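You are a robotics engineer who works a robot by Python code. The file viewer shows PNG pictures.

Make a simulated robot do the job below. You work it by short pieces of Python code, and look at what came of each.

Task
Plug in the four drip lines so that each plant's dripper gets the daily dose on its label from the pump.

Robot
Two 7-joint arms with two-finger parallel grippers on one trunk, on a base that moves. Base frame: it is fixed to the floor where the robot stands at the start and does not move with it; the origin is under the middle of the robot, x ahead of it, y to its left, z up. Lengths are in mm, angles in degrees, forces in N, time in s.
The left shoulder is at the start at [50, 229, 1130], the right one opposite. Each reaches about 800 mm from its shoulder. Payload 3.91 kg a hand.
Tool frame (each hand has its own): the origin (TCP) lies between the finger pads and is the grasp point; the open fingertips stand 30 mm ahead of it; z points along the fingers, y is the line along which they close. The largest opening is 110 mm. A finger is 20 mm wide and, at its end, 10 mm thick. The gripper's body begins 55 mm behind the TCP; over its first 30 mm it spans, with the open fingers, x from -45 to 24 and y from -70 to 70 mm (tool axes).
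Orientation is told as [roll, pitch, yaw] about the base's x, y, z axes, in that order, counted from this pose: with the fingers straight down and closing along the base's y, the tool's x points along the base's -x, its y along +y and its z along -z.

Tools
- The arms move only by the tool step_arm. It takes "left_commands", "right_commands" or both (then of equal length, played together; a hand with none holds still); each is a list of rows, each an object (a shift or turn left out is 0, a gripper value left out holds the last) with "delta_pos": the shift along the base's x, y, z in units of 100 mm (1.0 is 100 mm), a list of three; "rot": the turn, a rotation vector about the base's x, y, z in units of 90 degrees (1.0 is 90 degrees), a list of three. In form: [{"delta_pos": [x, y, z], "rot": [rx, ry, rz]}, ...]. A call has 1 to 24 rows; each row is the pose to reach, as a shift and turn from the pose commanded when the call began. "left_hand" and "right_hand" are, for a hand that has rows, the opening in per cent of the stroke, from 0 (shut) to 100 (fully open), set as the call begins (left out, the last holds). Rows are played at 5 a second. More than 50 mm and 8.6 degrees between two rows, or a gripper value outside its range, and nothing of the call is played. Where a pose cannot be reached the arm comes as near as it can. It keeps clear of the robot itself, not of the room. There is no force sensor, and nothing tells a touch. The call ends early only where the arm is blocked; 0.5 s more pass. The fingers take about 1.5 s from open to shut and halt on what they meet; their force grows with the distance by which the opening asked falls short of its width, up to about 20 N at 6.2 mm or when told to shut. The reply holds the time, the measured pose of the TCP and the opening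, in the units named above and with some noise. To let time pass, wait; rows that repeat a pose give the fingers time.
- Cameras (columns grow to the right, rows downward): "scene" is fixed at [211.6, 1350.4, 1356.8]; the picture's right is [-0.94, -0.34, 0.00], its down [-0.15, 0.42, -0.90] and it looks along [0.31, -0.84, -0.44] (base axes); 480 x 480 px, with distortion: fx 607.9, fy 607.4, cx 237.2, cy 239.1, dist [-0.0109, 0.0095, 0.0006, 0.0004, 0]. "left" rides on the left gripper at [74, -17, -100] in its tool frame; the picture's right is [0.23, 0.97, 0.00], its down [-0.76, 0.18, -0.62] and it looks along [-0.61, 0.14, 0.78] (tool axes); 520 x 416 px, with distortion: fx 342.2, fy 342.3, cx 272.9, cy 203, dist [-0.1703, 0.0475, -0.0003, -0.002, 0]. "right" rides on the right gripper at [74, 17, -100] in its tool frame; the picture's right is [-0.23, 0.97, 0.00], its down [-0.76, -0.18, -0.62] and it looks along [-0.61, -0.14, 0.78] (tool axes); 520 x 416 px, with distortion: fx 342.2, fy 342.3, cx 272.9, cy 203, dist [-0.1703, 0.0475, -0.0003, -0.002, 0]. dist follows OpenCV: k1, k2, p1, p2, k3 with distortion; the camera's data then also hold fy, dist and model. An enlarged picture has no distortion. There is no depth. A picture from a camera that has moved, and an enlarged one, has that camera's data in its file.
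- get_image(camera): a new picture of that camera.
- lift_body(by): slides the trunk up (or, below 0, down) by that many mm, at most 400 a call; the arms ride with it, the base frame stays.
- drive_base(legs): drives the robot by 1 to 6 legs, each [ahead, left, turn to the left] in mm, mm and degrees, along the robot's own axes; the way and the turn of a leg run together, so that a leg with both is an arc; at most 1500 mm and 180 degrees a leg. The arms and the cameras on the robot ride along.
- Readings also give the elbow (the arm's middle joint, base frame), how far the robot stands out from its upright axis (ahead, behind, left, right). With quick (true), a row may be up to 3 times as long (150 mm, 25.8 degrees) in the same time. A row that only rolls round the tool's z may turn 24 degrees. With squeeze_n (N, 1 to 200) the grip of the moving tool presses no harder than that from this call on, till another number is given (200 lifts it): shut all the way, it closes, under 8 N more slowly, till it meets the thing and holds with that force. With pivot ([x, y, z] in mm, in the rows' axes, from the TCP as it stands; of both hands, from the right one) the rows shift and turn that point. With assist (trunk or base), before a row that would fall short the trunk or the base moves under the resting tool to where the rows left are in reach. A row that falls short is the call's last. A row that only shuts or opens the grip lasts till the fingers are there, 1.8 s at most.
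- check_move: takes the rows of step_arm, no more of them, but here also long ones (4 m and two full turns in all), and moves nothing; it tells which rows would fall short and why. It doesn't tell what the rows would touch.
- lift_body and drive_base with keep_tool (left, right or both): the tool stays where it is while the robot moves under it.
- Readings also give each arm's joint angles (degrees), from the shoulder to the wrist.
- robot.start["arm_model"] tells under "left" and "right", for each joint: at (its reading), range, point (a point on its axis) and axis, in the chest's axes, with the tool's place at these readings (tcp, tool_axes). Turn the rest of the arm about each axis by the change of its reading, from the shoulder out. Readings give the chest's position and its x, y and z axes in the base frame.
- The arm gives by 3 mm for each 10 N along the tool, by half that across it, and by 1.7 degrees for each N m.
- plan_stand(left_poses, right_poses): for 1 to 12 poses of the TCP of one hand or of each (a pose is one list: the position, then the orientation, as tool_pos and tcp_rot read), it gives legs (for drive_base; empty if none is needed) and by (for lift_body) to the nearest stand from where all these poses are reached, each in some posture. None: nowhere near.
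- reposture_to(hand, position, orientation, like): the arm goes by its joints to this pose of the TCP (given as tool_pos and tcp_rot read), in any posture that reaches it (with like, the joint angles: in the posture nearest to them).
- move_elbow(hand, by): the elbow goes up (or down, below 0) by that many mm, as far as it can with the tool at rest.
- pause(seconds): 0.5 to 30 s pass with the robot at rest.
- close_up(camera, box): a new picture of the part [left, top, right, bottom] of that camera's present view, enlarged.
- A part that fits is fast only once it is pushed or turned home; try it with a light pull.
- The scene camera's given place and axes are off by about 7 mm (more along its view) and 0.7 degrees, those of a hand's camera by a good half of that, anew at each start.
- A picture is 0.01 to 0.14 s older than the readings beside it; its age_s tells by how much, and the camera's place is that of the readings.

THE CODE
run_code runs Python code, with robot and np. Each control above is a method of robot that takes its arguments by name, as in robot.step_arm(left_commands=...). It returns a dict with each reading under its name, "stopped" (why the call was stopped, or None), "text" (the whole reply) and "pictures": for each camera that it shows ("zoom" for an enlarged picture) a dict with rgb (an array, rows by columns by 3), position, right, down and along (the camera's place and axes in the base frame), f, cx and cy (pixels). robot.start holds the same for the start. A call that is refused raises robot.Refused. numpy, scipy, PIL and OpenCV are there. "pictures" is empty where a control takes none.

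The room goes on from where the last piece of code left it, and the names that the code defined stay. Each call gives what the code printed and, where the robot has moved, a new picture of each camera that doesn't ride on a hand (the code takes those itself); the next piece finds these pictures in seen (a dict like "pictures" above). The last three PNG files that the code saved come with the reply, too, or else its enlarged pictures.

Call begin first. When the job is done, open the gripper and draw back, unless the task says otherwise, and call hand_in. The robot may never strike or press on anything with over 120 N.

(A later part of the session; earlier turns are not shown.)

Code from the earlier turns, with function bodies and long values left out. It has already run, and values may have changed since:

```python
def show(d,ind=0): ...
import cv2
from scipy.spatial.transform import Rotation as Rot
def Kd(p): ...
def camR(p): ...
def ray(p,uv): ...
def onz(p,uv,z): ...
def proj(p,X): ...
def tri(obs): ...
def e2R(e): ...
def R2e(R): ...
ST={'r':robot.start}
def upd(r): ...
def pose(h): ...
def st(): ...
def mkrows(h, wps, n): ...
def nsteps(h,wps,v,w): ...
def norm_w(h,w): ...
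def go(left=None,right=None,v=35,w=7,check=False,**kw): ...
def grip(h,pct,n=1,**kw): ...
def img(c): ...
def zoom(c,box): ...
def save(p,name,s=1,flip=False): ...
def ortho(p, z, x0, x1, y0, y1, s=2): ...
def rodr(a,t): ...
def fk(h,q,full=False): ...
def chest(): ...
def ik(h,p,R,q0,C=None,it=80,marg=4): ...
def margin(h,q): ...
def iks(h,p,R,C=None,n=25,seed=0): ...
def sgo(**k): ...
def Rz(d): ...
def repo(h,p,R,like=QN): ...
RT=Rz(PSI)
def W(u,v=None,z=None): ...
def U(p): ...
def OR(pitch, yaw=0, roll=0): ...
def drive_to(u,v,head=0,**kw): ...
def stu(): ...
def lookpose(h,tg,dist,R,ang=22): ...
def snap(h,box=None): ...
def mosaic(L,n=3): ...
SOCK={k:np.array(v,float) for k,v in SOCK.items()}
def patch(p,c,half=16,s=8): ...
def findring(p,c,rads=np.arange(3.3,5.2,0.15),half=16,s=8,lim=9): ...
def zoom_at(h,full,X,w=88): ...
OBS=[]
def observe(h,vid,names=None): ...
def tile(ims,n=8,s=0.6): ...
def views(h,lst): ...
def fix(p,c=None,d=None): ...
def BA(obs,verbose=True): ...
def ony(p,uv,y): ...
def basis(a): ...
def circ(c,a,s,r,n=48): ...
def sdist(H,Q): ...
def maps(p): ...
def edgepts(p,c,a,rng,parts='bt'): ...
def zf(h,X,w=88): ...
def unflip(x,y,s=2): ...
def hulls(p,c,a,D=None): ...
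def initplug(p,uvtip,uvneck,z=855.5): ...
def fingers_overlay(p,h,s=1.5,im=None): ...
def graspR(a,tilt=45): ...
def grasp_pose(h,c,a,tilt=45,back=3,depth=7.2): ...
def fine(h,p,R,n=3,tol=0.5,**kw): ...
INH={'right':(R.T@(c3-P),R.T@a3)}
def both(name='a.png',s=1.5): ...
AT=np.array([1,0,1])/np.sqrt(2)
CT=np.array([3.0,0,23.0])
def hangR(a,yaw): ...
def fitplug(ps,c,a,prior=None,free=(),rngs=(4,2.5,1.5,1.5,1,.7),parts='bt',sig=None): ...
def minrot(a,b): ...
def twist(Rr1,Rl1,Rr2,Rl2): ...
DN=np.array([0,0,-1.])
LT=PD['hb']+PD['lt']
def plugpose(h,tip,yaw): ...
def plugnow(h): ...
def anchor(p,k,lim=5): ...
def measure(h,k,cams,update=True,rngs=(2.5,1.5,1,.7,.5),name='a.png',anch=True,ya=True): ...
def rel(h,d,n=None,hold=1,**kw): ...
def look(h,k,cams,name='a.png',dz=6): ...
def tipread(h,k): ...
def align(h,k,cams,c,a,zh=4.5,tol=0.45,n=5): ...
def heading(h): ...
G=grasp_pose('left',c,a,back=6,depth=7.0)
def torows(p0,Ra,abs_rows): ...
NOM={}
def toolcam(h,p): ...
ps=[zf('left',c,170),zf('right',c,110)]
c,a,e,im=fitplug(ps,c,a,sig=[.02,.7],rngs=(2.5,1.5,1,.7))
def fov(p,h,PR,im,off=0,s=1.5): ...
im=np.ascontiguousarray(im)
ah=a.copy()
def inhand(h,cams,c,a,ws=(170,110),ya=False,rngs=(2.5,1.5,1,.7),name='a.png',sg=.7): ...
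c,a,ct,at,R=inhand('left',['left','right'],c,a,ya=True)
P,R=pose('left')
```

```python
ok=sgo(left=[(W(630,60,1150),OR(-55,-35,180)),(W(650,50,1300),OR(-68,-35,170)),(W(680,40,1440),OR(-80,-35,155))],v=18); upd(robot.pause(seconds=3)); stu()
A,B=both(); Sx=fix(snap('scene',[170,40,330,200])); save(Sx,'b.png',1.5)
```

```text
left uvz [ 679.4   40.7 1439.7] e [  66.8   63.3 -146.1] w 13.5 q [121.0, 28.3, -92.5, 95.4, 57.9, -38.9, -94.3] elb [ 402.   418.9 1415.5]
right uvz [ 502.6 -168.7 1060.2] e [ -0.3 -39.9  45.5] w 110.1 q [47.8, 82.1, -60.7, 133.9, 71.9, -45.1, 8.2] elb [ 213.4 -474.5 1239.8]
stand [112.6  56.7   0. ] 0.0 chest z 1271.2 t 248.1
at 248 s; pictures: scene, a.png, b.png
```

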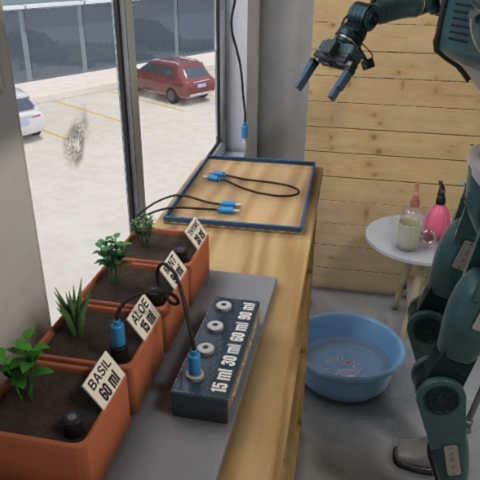

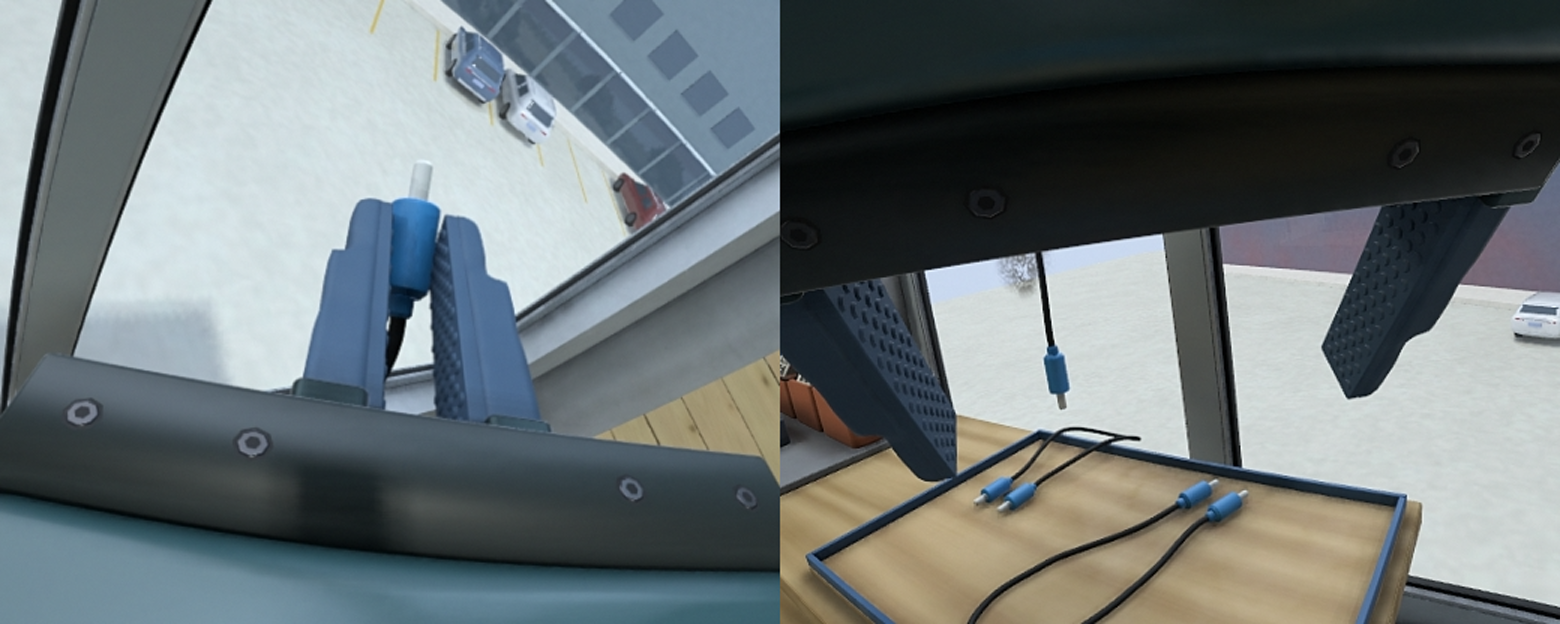

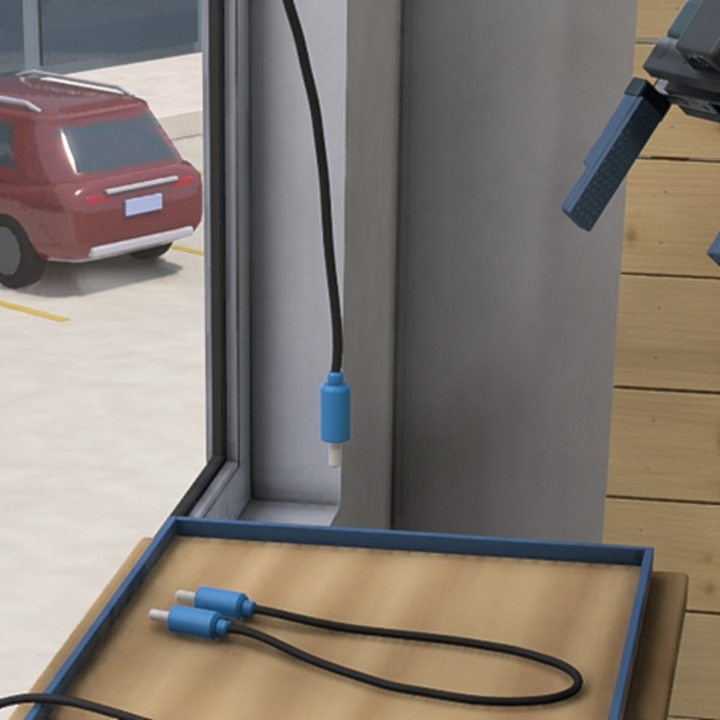

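```python
c,e=tri([(B,unflip(1057-780,374,1.5)),(Sx,(335/1.5,412/1.5))]); print(U(c),e)
a=DN.copy(); R=hangR(a,30); hd=RT@Rz(30)[:,0]
sgo(right=(c-R@CT-hd*80,R),right_hand=40); upd(robot.pause(seconds=1))
c,a,ct,at,R=inhand('right',['right','scene'],c,a,ws=(110,80),rngs=(4,2.5,1.5,1,.7),sg=1.5)
R=hangR(a,30); sgo(right=(c-R@CT,R),v=15); upd(robot.pause(seconds=0.7))
c,a,ct,at,R=inhand('right',['right','scene'],c,a,ws=(170,80),sg=1.5,name='b.png')
```

```text
[649.9  31.2 989.8] [0.1 0.1]
OFF right [-3.3 -0.4 -1. ] 0.6
[649.9  32.7 988.7] [  -0.9   -1.  -100. ] (0.031, 229, [[0.0, 0.0, -0.05, -0.08], [-0.19, 0.87, -0.3, 0.0]])
in tool [-53.8  -0.4  81.4] [72.1 -0.6 69.3] s_corner 10.4 depth -4.9
[650.   31.7 988. ] [ -5.2  -2.1 -99.8] (0.111, 188, [[-0.0, 0.0, -0.25, -0.1], [0.06, 1.76, 0.09, 0.0]])
in tool [ 3.7 -0.7 21.4] [73.4  1.3 67.9] s_corner 10.5 depth -3.3
at 253 s; pictures: scene, a.png, b.png
```

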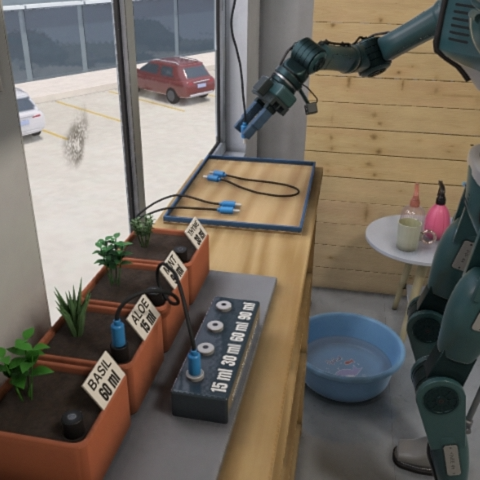

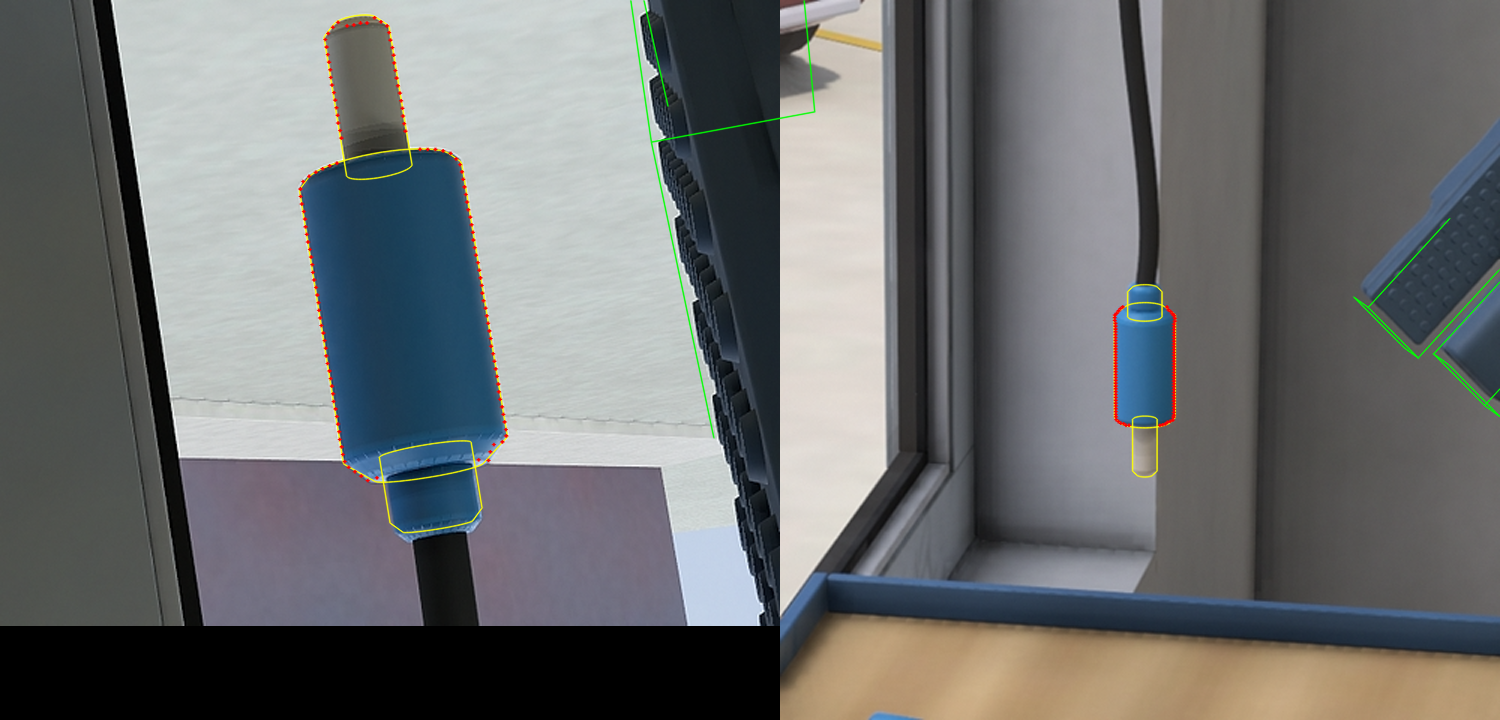

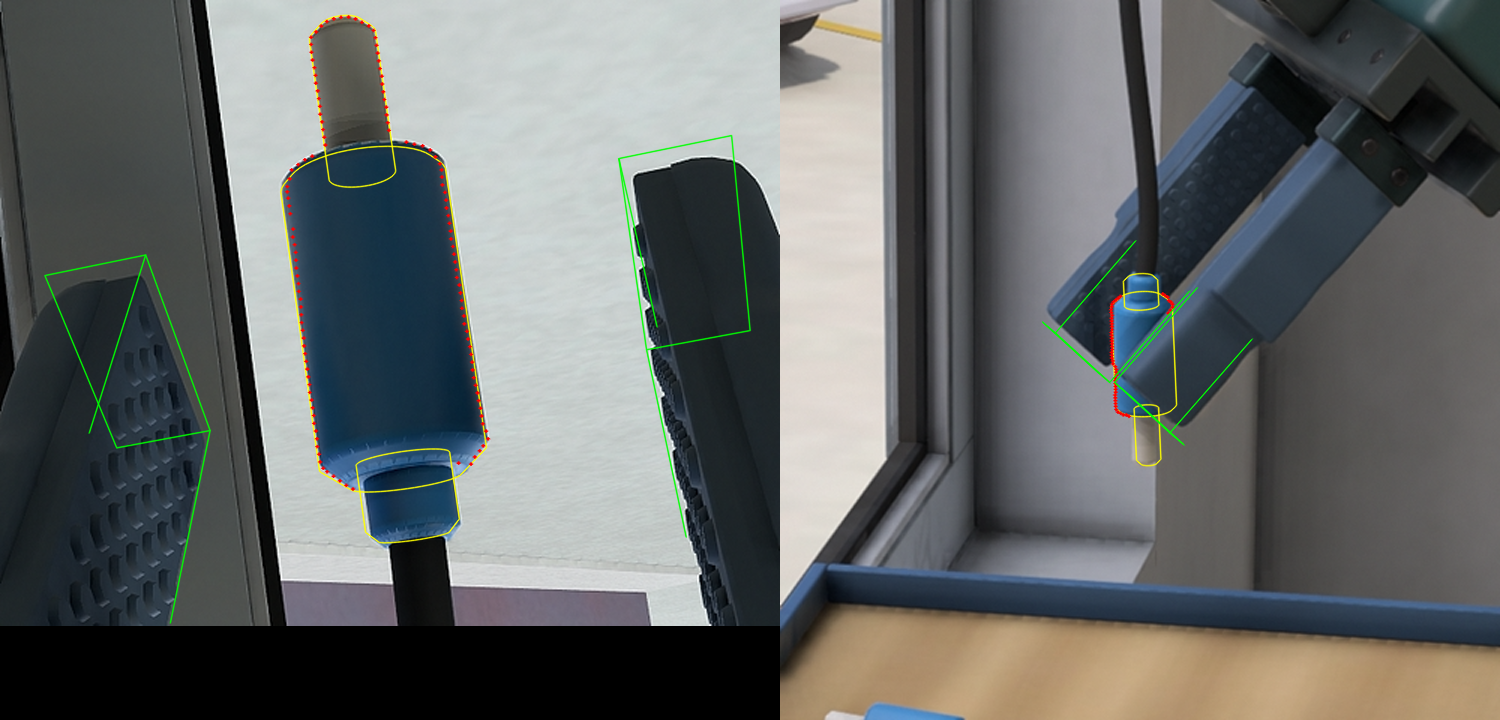

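```python
grip('right',0,n=4); print(ST['r']['right_gripper_width']); INH['right']=(np.array([3.0,0,22.]),AT.copy())
def carry_from_left():
    return sgo(right=[(W(625,-10,1040),OR(-45,25)),(W(620,-40,1070),OR(-45,20)),(W(620,-50,1090),OR(-45,15))],left=[(W(680,90,1370),OR(-75,-30,115)),(W(660,170,1230),OR(-60,-22,60)),(W(620,190,1090),OR(-45,-15,0))],v=25,w=6)
print(carry_from_left()); stu(); both()
```

```text
13.6
True
left uvz [ 620.7  190.8 1090.8] e [  0.1 -45.1 -15.2] w 13.5 q [67.4, 46.3, -72.9, 120.4, 39.0, -72.8, 58.9] elb [ 376.7  499.  1188.3]
right uvz [ 619.4  -49.5 1090.1] e [  0.2 -45.   14.7] w 13.6 q [56.0, 38.3, -59.7, 119.4, 33.8, -81.3, 52.6] elb [ 377.9 -350.2 1136.8]
stand [112.6  56.7   0. ] 0.0 chest z 1269.3 t 261.6
at 262 s; pictures: scene, a.png
```

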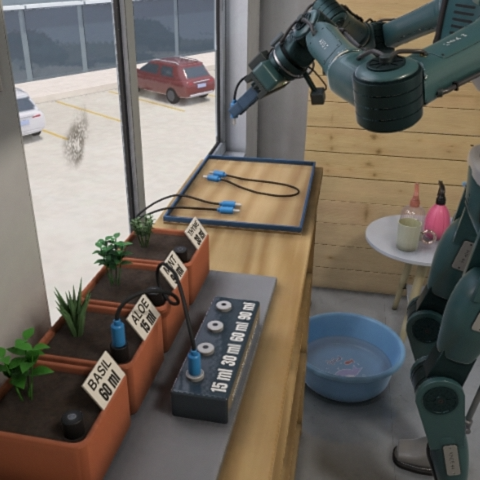

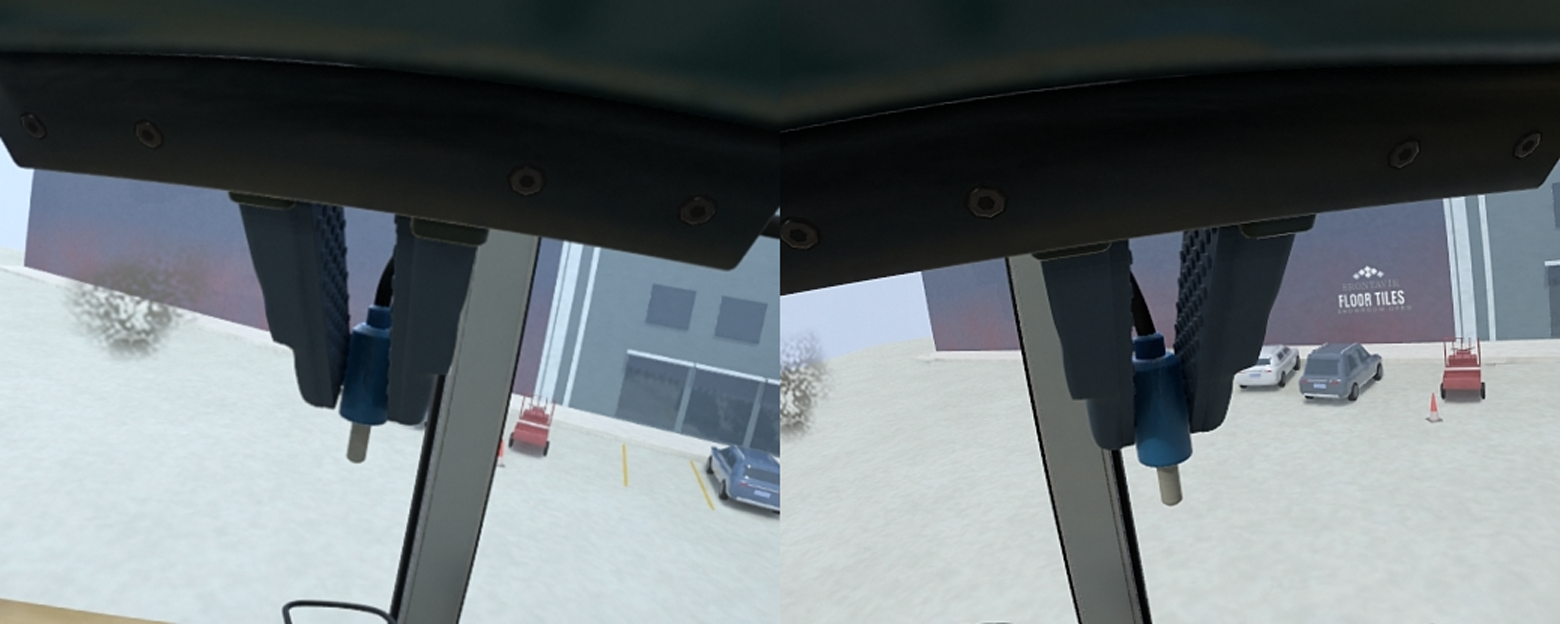

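```python
drive_to(20,57); drive_to(20,590); stu()
A,B=both(); Sx=fix(snap('scene',[70,170,290,390])); save(Sx,'b.png',2)
```

```text
stand [21.2 58.7  0. ] -0.09999999999999964
stand [ 21.1 583.3   0. ] -0.1999999999999993
left uvz [ 529.6  710.8 1091.2] e [ -0.  -44.9 -15.6] w 13.5 q [67.5, 46.4, -72.8, 120.4, 39.4, -72.9, 58.7] elb [ 287.4 1019.9 1185.7]
right uvz [ 526.7  471.8 1089.9] e [  0.2 -45.   14.3] w 13.6 q [56.0, 38.3, -59.7, 119.3, 33.8, -81.2, 52.6] elb [ 284.2  175.8 1134.3]
stand [ 21.1 583.3   0. ] -0.2 chest z 1269.0 t 268.2
at 268 s; pictures: scene, a.png, b.png
```

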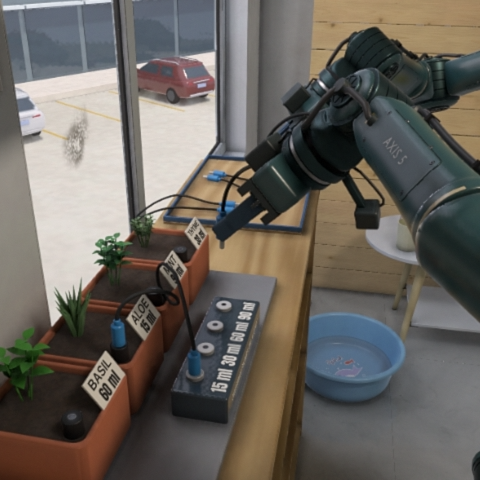

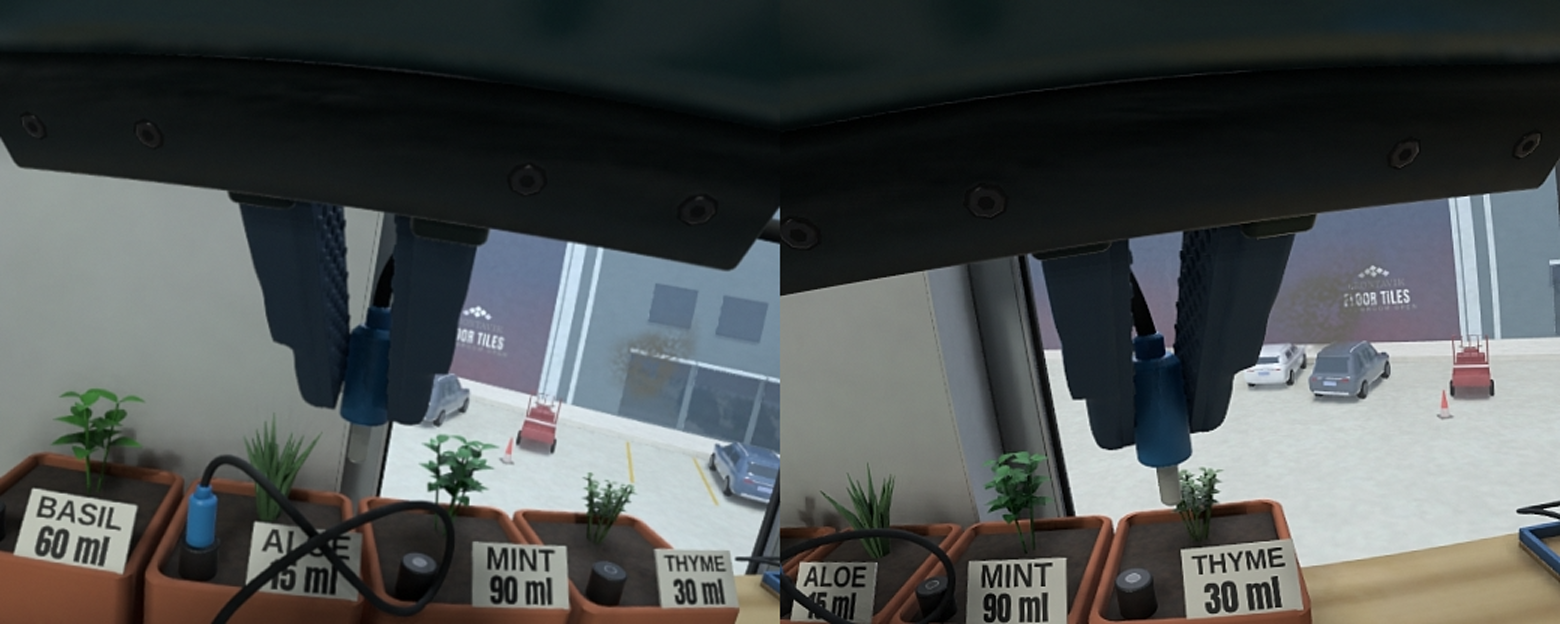

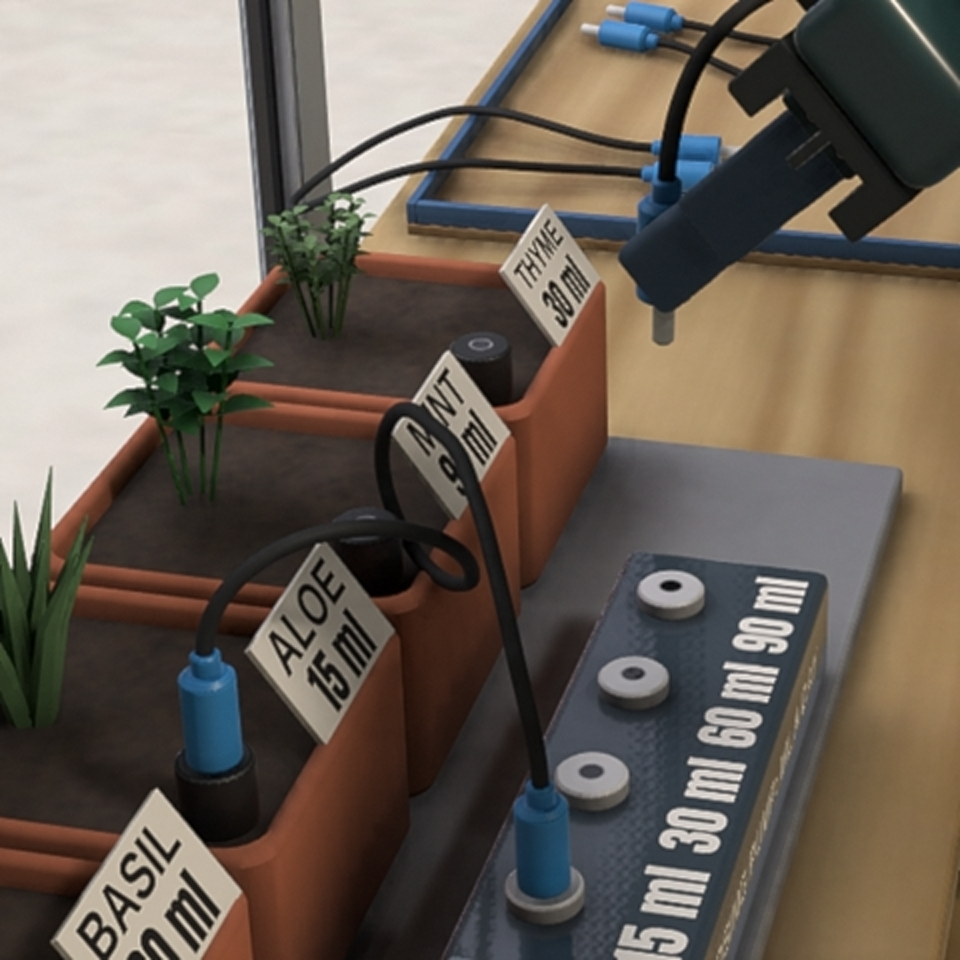

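```python
for l_,r_,s_ in[((451,540),(952,580),(382,455)),((405,505),(890,537),(405,408)),((400,610),None,(455,583))]:
    ob=[(A,unflip(*l_,1.5)),(Sx,(s_[0]/2,s_[1]/2))]+([(B,unflip(r_[0]-780,r_[1],1.5))] if r_ else [])
    X,e=tri(ob); print(U(X),e)
print('mint label TL',U(tri([(A,unflip(474,542,1.5)),(B,unflip(969-780,561,1.5)),(Sx,(390/2,432/2))])[0]))
```

```text
[659.5 625.6 952.1] [4.8 3.1 7.5]
[645.5 655.3 984.1] [7.  5.8 5.2]
[627.6 659.2 932.9] [0. 0.]
mint label TL [660.9 613.5 956.2]
at 268 s; pictures: none, as the robot has not moved
```

```python
sgo(left=(W(600,730,1080),OR(-18,-20)),right=(W(590,520,1080),OR(-18,30))); upd(robot.pause(seconds=0.7))
A=zf('left',W(640,660,955),200); B=zf('right',W(640,660,955),200); both(); save(np.hstack([A['rgb'][::-1,::-1],B['rgb'][::-1,::-1]]),'b.png',1.5)
```

```text
OFF left [-1.1  1.9 -2. ] 0.3
at 272 s; pictures: scene, a.png, b.png
```

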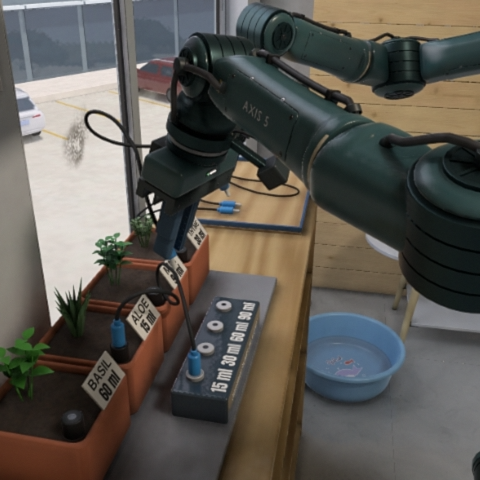

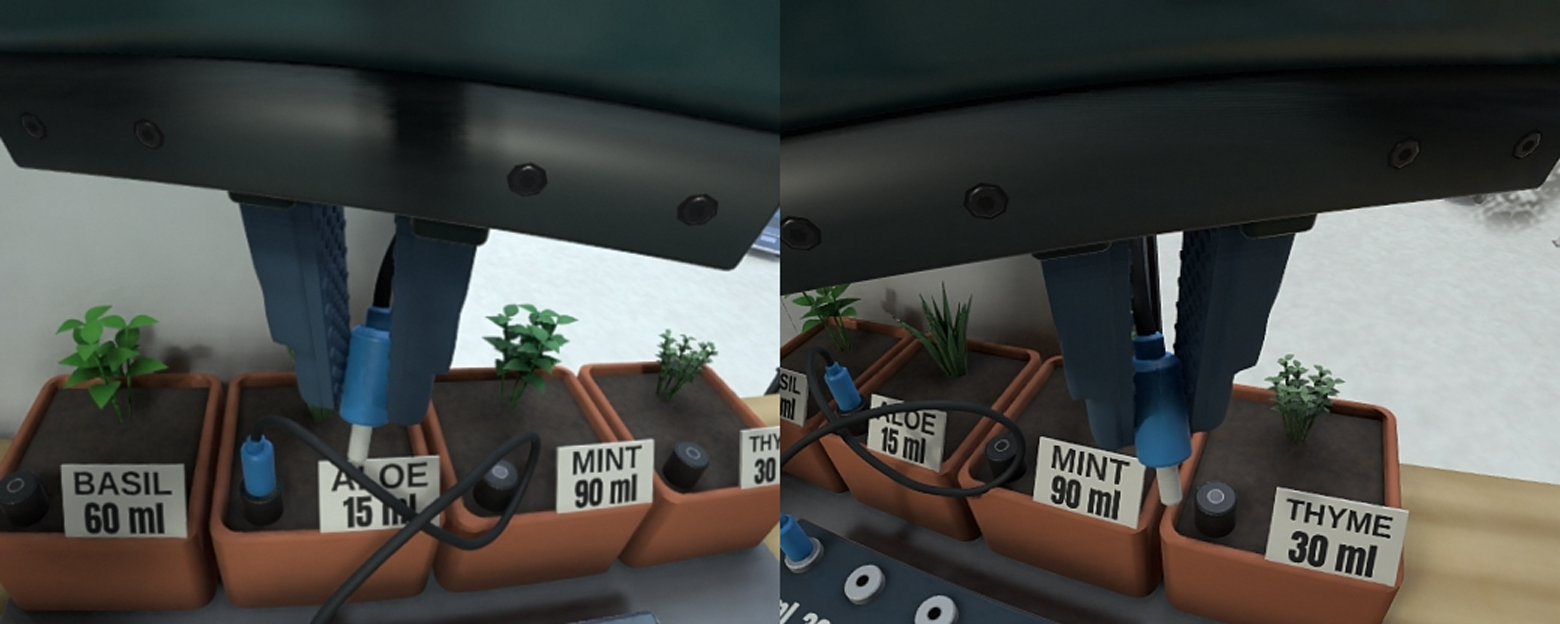

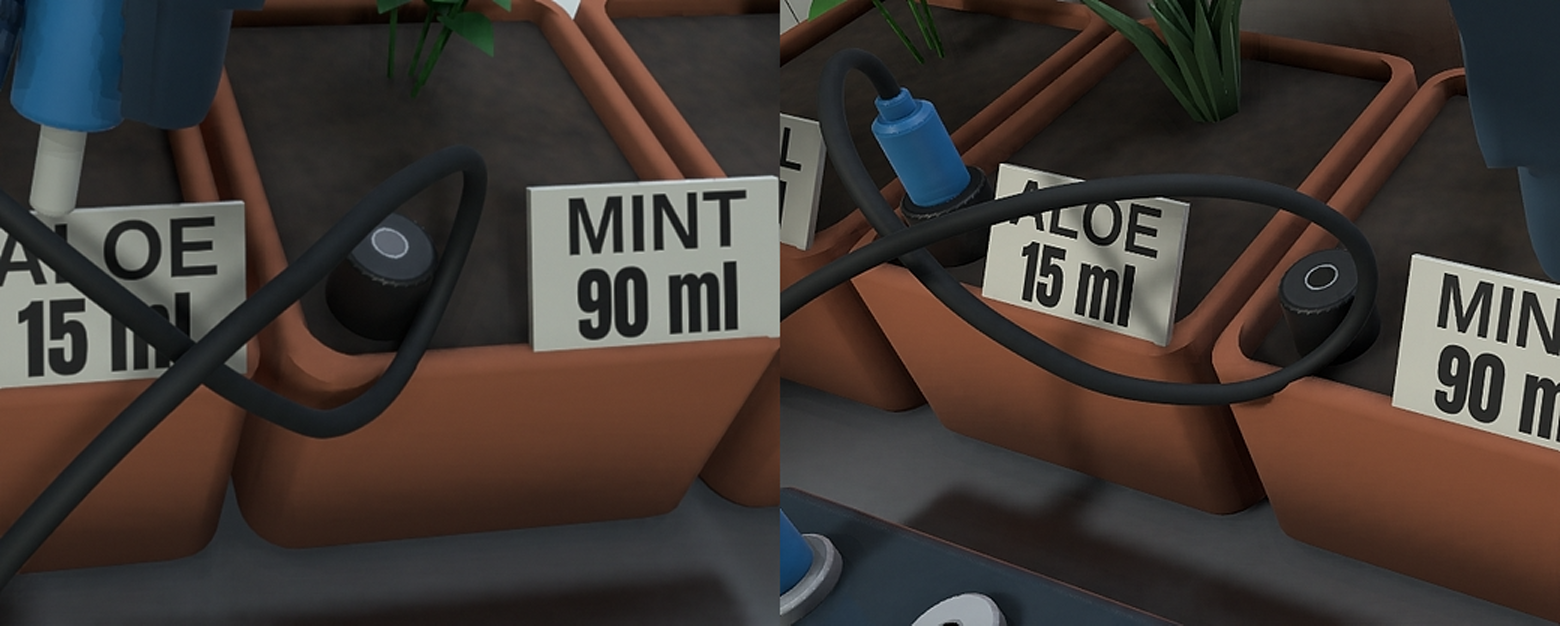

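```python
def dens(L,n=25):
    L=np.array(L,float); return np.vstack([np.linspace(L[i],L[i+1],n,endpoint=False) for i in range(len(L)-1)])
def uf(p,x,y,s=1.5): return (p['rgb'].shape[1]-.5-x/s,p['rgb'].shape[0]-.5-y/s)
Lc=[(0,575),(100,470),(195,370),(290,285),(370,213),(430,168),(460,157),(476,180),(465,230),(440,290),(410,355),(375,405),(325,425),(270,405),(200,365),(100,292),(0,212)]
Rc=[(780,297),(900,246),(1000,211),(1100,189),(1200,187),(1280,198),(1335,220),(1363,255),(1363,300),(1335,345),(1290,378),(1220,393),(1140,389),(1060,367),(980,320),(920,265),(870,205),(838,140)]
RR=[ray(B,uf(B,x-780,y)) for x,y in dens(Rc)]
for i,(x,y) in enumerate(Lc):
    o,v=ray(A,uf(A,x,y)); ds=[]
    for o2,v2 in RR:
        n=np.cross(v,v2); ds.append((o2-o)@n/np.linalg.norm(n))
    ds=np.array(ds); out=[]
    for j in np.where(ds[:-1]*ds[1:]<0)[0]:
        o2,v2=RR[j]; t=np.linalg.lstsq(np.c_[v,-v2],o2-o,rcond=None)[0]; out.append((round(j/25,1),U(o+v*t[0]).round().tolist()))
    print(i,out)
```

```text
0 []
1 []
2 [(np.float64(0.6), [603.0, 707.0, 987.0]), (np.float64(9.7), [676.0, 677.0, 876.0]), (np.float64(14.6), [613.0, 703.0, 972.0])]
3 [(np.float64(1.6), [614.0, 689.0, 992.0]), (np.float64(8.3), [680.0, 655.0, 903.0]), (np.float64(15.9), [605.0, 694.0, 1004.0])]
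4 [(np.float64(2.7), [627.0, 672.0, 993.0]), (np.float64(7.0), [675.0, 642.0, 934.0]), (np.float64(16.8), [602.0, 687.0, 1023.0])]
5 [(np.float64(4.0), [643.0, 653.0, 985.0]), (np.float64(5.3), [658.0, 642.0, 968.0])]
6 []
7 [(np.float64(3.4), [628.0, 653.0, 998.0]), (np.float64(6.2), [657.0, 631.0, 964.0])]
8 [(np.float64(2.2), [612.0, 664.0, 1006.0]), (np.float64(7.5), [658.0, 629.0, 947.0]), (np.float64(16.5), [596.0, 676.0, 1026.0])]
9 [(np.float64(1.3), [600.0, 673.0, 1007.0]), (np.float64(8.6), [653.0, 634.0, 934.0]), (np.float64(15.6), [596.0, 676.0, 1013.0])]
10 [(np.float64(0.6), [590.0, 681.0, 1007.0]), (np.float64(9.8), [642.0, 643.0, 927.0]), (np.float64(14.6), [599.0, 675.0, 994.0])]
11 [(np.float64(0.2), [584.0, 688.0, 1005.0]), (np.float64(11.1), [629.0, 657.0, 931.0]), (np.float64(13.4), [605.0, 673.0, 970.0])]
12 [(np.float64(0.0), [584.0, 695.0, 1002.0]), (np.float64(11.9), [623.0, 670.0, 934.0]), (np.float64(12.9), [613.0, 676.0, 952.0])]
13 [(np.float64(0.2), [591.0, 700.0, 996.0]), (np.float64(10.8), [646.0, 670.0, 906.0]), (np.float64(13.8), [611.0, 689.0, 963.0])]
14 [(np.float64(0.7), [604.0, 706.0, 988.0]), (np.float64(9.6), [676.0, 676.0, 877.0]), (np.float64(14.7), [613.0, 702.0, 974.0])]
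15 [(np.float64(1.6), [632.0, 716.0, 969.0]), (np.float64(8.1), [724.0, 693.0, 846.0]), (np.float64(16.0), [618.0, 720.0, 988.0])]
16 [(np.float64(3.4), [689.0, 729.0, 926.0]), (np.float64(6.2), [756.0, 721.0, 846.0])]
at 272 s; pictures: none, as the robot has not moved
```

```python
s=W(SOCK['mint'])
sgo(left=[plugpose('left',s+W(0,20,90),-10),plugpose('left',s+W(20,0,55),-10)],right=[(W(560,470,1070),OR(-35,30)),(W(545,455,1040),OR(-42,35))],v=20); upd(robot.pause(seconds=0.7))
c,a=measure('left','mint',['left','right'],anch=False,name='c.png')
rel('left',s+W(20,0,10)-(c+a*LT)); upd(robot.pause(seconds=0.7)); both(); look('left','mint',['left','scene','right'],'b.png',dz=15)
```

```text
OFF left [ 2.  -1.8  1.8] 0.3
left mint tip-socket uvz [21.81, -1.76, 57.06] tilt deg [ 1.1 -0.2] in tool [-2.9  0.9 27.5] 43.4 (0.05, 100, [[-0.46, 0.56, 0.06, 0.07], [0.04, -0.5, -0.08, -0.12]])
at 279 s; pictures: scene, c.png, a.png, b.png
```

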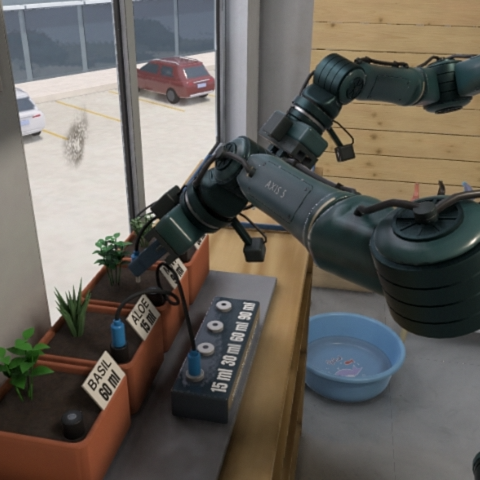

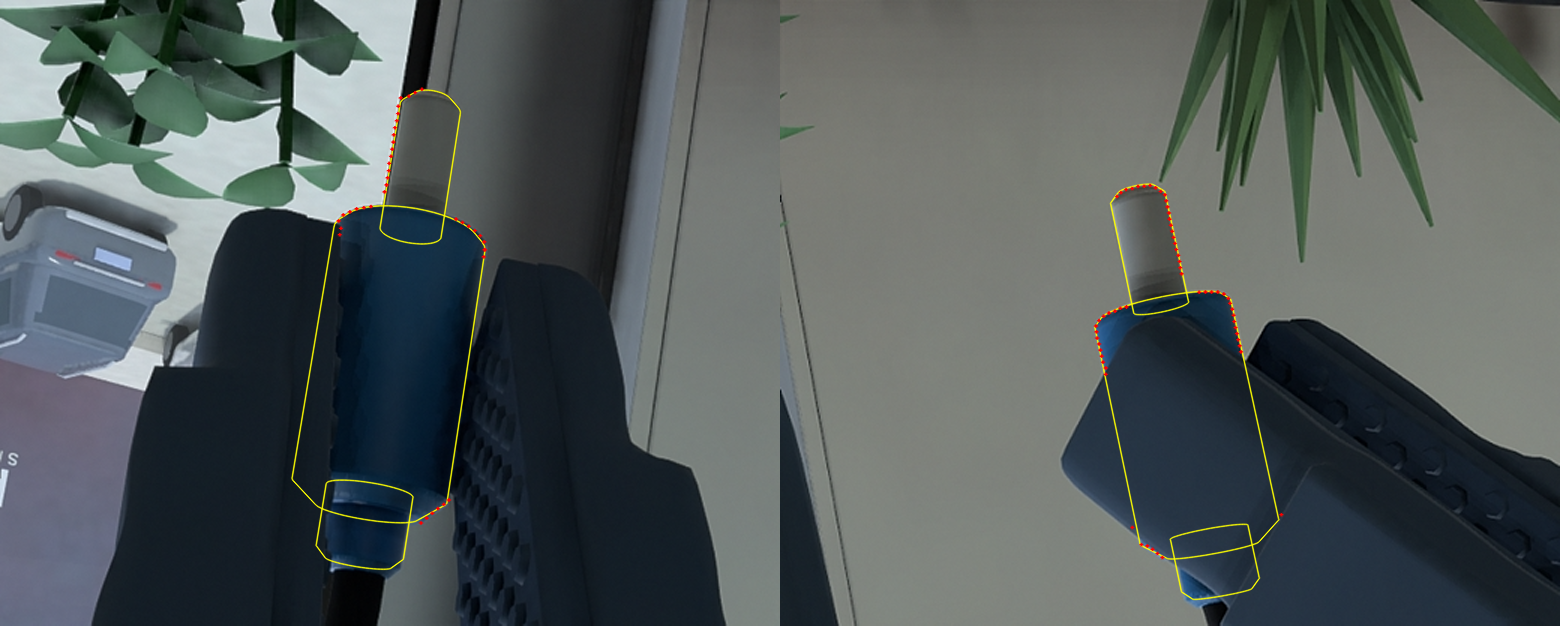

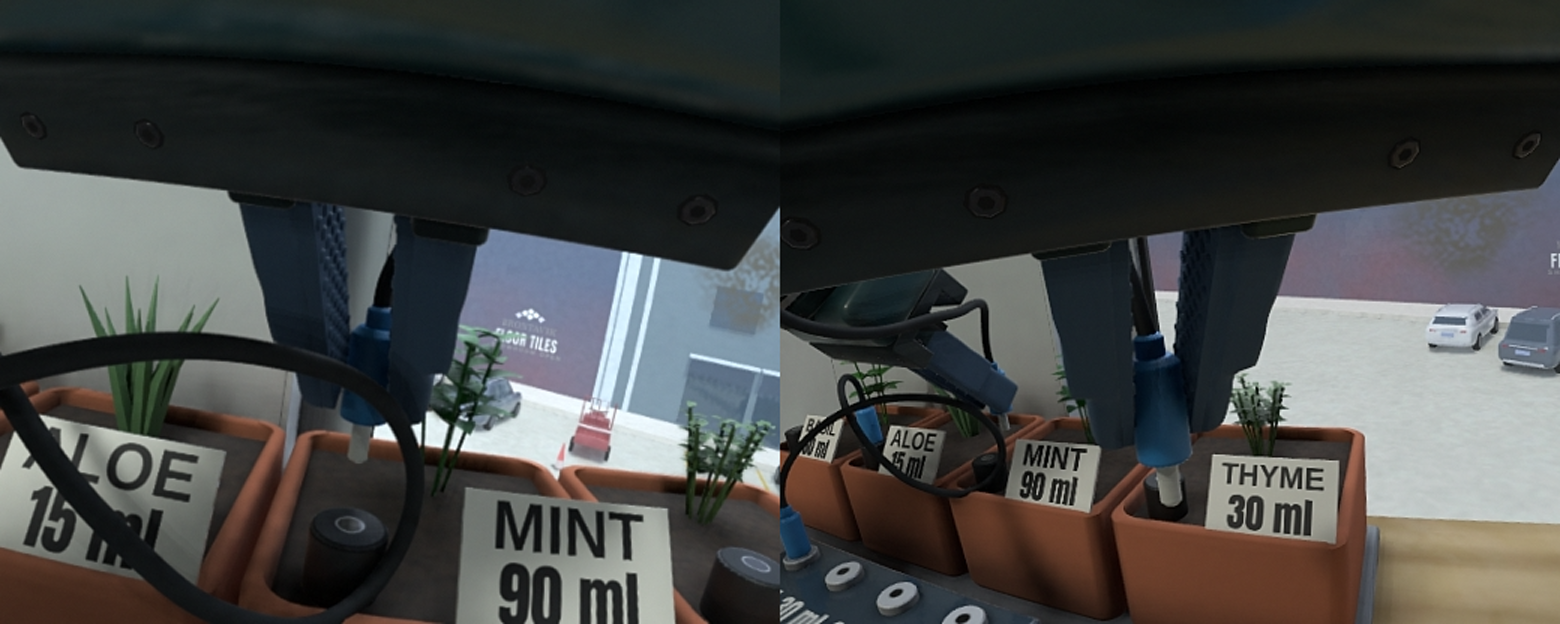

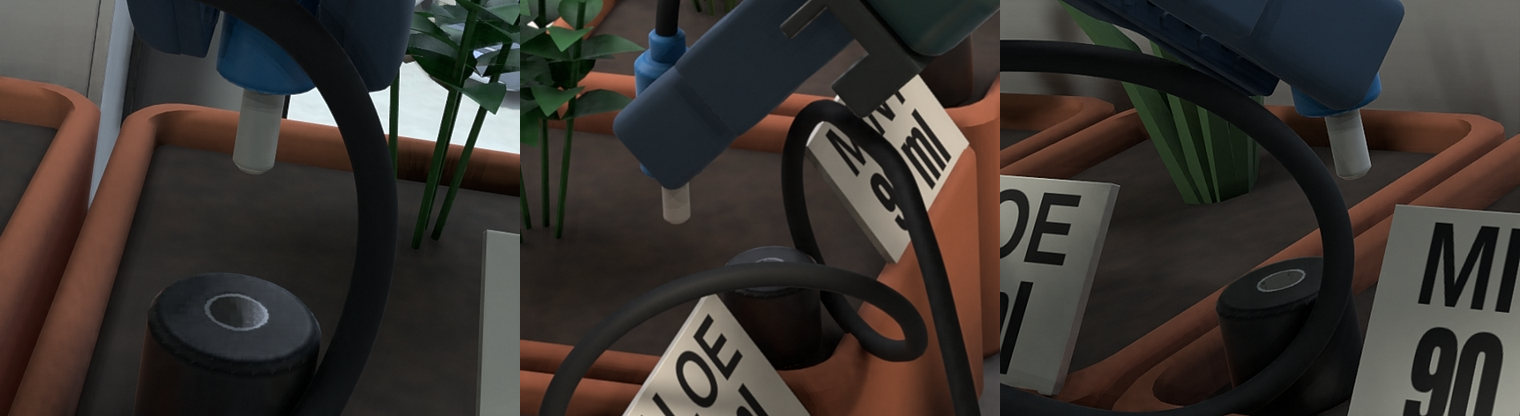

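```python
rel('left',W(0,0,-4)); rel('left',W(-42,0,0),n=12,hold=3); look('left','mint',['left','scene','right'],'a.png',dz=15)
rel('left',W(22,0,0),n=6,hold=3); upd(robot.pause(seconds=0.7)); look('left','mint',['left','scene','right'],'b.png',dz=15); print(tipread('left','mint'))
```

```text
[ 0.3 -0.3  5.9]
at 285 s; pictures: scene, a.png, b.png
```

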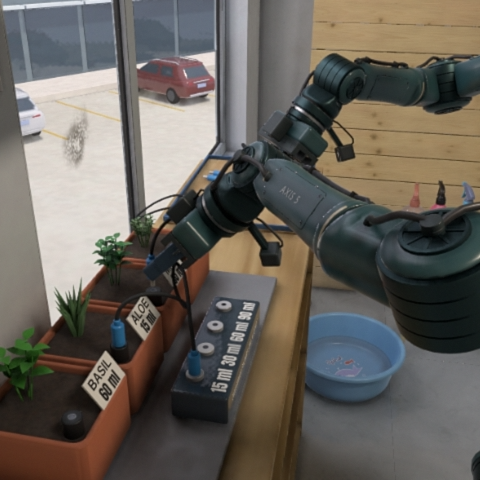

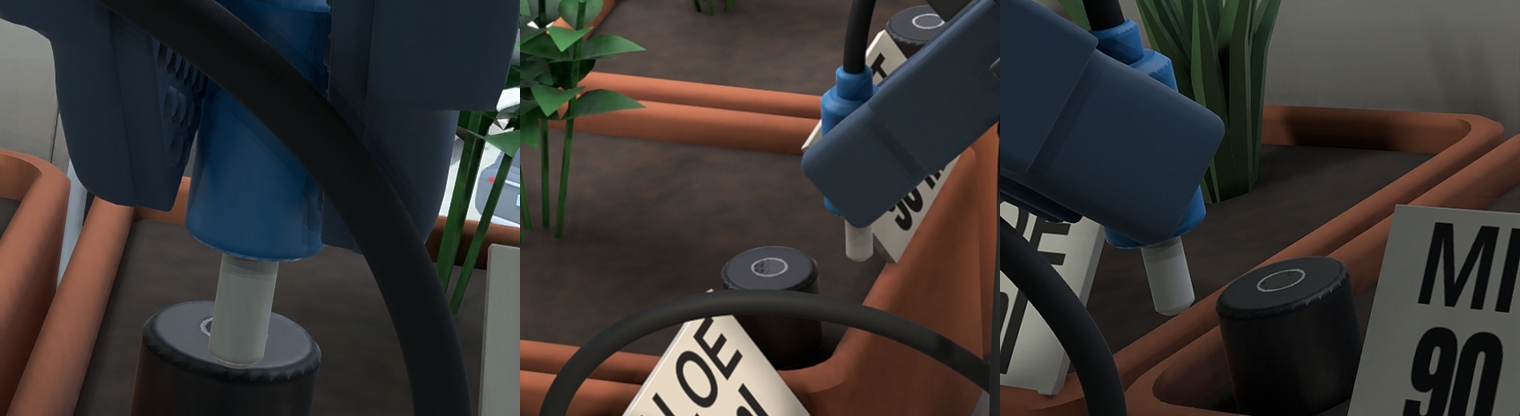

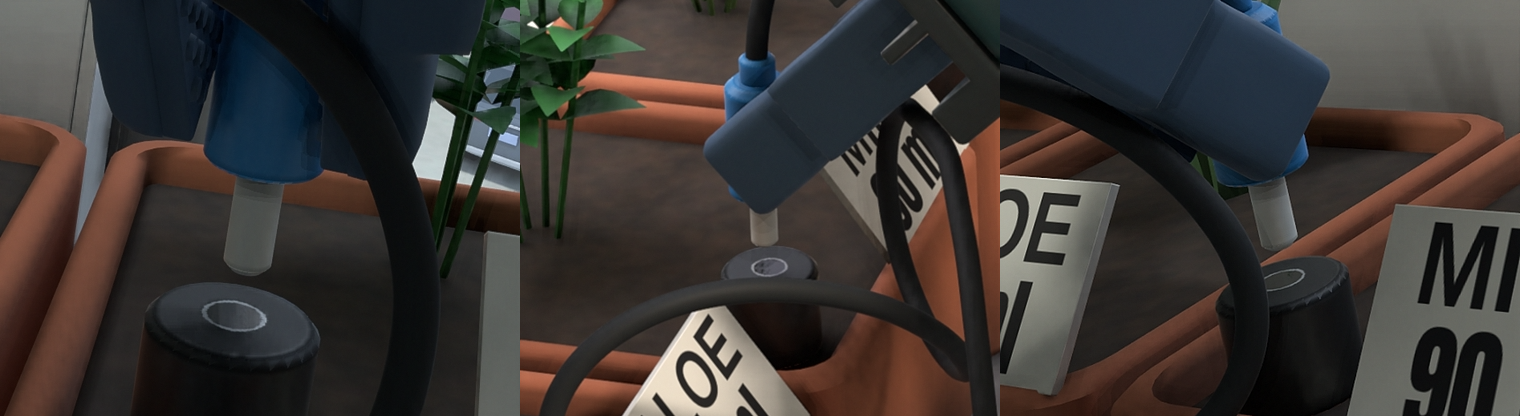

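```python
def centre(h,k,cams,zh=4.5,tol=0.7,n=4):
    s=W(SOCK[k]); c,a=measure(h,k,cams)
    for i in range(n):
        d=s-(c+a*LT)
        if np.hypot(d[0],d[1])<tol and -d[2]<8: return d
        m=d+[0,0,zh]
        if np.hypot(d[0],d[1])<1.3: m[:2]*=0.7
        rel(h,m); upd(robot.pause(seconds=0.5)); c,a=measure(h,k,cams)
    d=s-(c+a*LT); return d if np.hypot(d[0],d[1])<1.2 else None
def enter(h,k,cams,d):
    fw=heading(h); d=d.copy(); d[:2]*=0.7; rel(h,d+[0,0,-6]+fw*0.5,n=8,hold=2); print(tipread(h,k))
    c,a=measure(h,k,cams,update=False,anch=False,name=None); look(h,k,cams,'b.png'); return (c+a*LT-W(SOCK[k]))[2]
CM=['left','scene','right']
d=centre('left','mint',CM)
if d is not None: print(enter('left','mint',CM,d))
```

```text
left ring 0.82 [ 0.1 -0.6  0.3]
   scene ring 0.87 [ 0.1 -0.   0.1]
   right ring 0.7 [-0.2 -0.  -0.4]
left mint tip-socket uvz [0.81, -0.41, 5.91] tilt deg [ 1.5 -0.1] in tool [-3.2  0.8 27.7] 43.0 (0.054, 169, [[0.03, 0.0, -0.13, -0.02], [0.03, 0.01, 0.2, 0.08], [-0.04, 0.02, 0.05, -0.02]])
   left ring 0.75 [ 0.2 -0.1  0.5]
   scene ring 0.84 [ 0.1 -0.   0.1]
   right ring 0.73 [-0.1 -0.2 -0.6]
left mint tip-socket uvz [0.86, -0.5, 3.79] tilt deg [ 1.3 -0.2] in tool [-4.1  0.1 28. ] 43.2 (0.048, 163, [[0.02, -0.01, -0.05, 0.02], [0.01, -0.01, 0.1, 0.09], [-0.01, 0.01, 0.02, -0.02]])
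   left ring 0.78 [ 0.1 -0.2  0.3]
   scene ring 0.87 [ 0.1 -0.   0.1]
   right ring 0.82 [ 0.1 -0.3 -0.4]
left mint tip-socket uvz [0.89, 0.39, 4.81] tilt deg [ 1.5 -0.1] in tool [-3.9  0.9 28.8] 43.0 (0.03, 170, [[-0.01, -0.0, -0.07, 0.01], [-0.01, -0.01, 0.15, 0.08], [0.01, -0.01, 0.04, -0.01]])
   left ring 0.82 [-0.3  0.  -0.8]
   scene ring 0.88 [ 0.1 -0.   0.1]
   right ring 0.82 [ 0.  -0.2 -0.2]
left mint tip-socket uvz [-0.15, 0.28, 4.75] tilt deg [ 1.3 -0.1] in tool [-4.3  1.  29.2] 43.2 (0.035, 166, [[-0.0, 0.0, -0.0, 0.03], [-0.0, -0.01, 0.08, 0.07], [0.0, -0.01, 0.04, -0.03]])
[ 1.2 -0.2 -4.3]
left mint tip-socket uvz [-0.39, -0.1, -4.77] tilt deg [ 1.5 -0.1] in tool [-2.9  0.8 28.4] 43.3 (0.035, 91, [[-0.24, 0.23, 0.03, 0.01], [0.12, -0.19, 0.15, 0.19], [-0.09, -0.41, 0.0, -0.02]])
-4.767079795789641
at 290 s; pictures: scene, a.png, b.png
```

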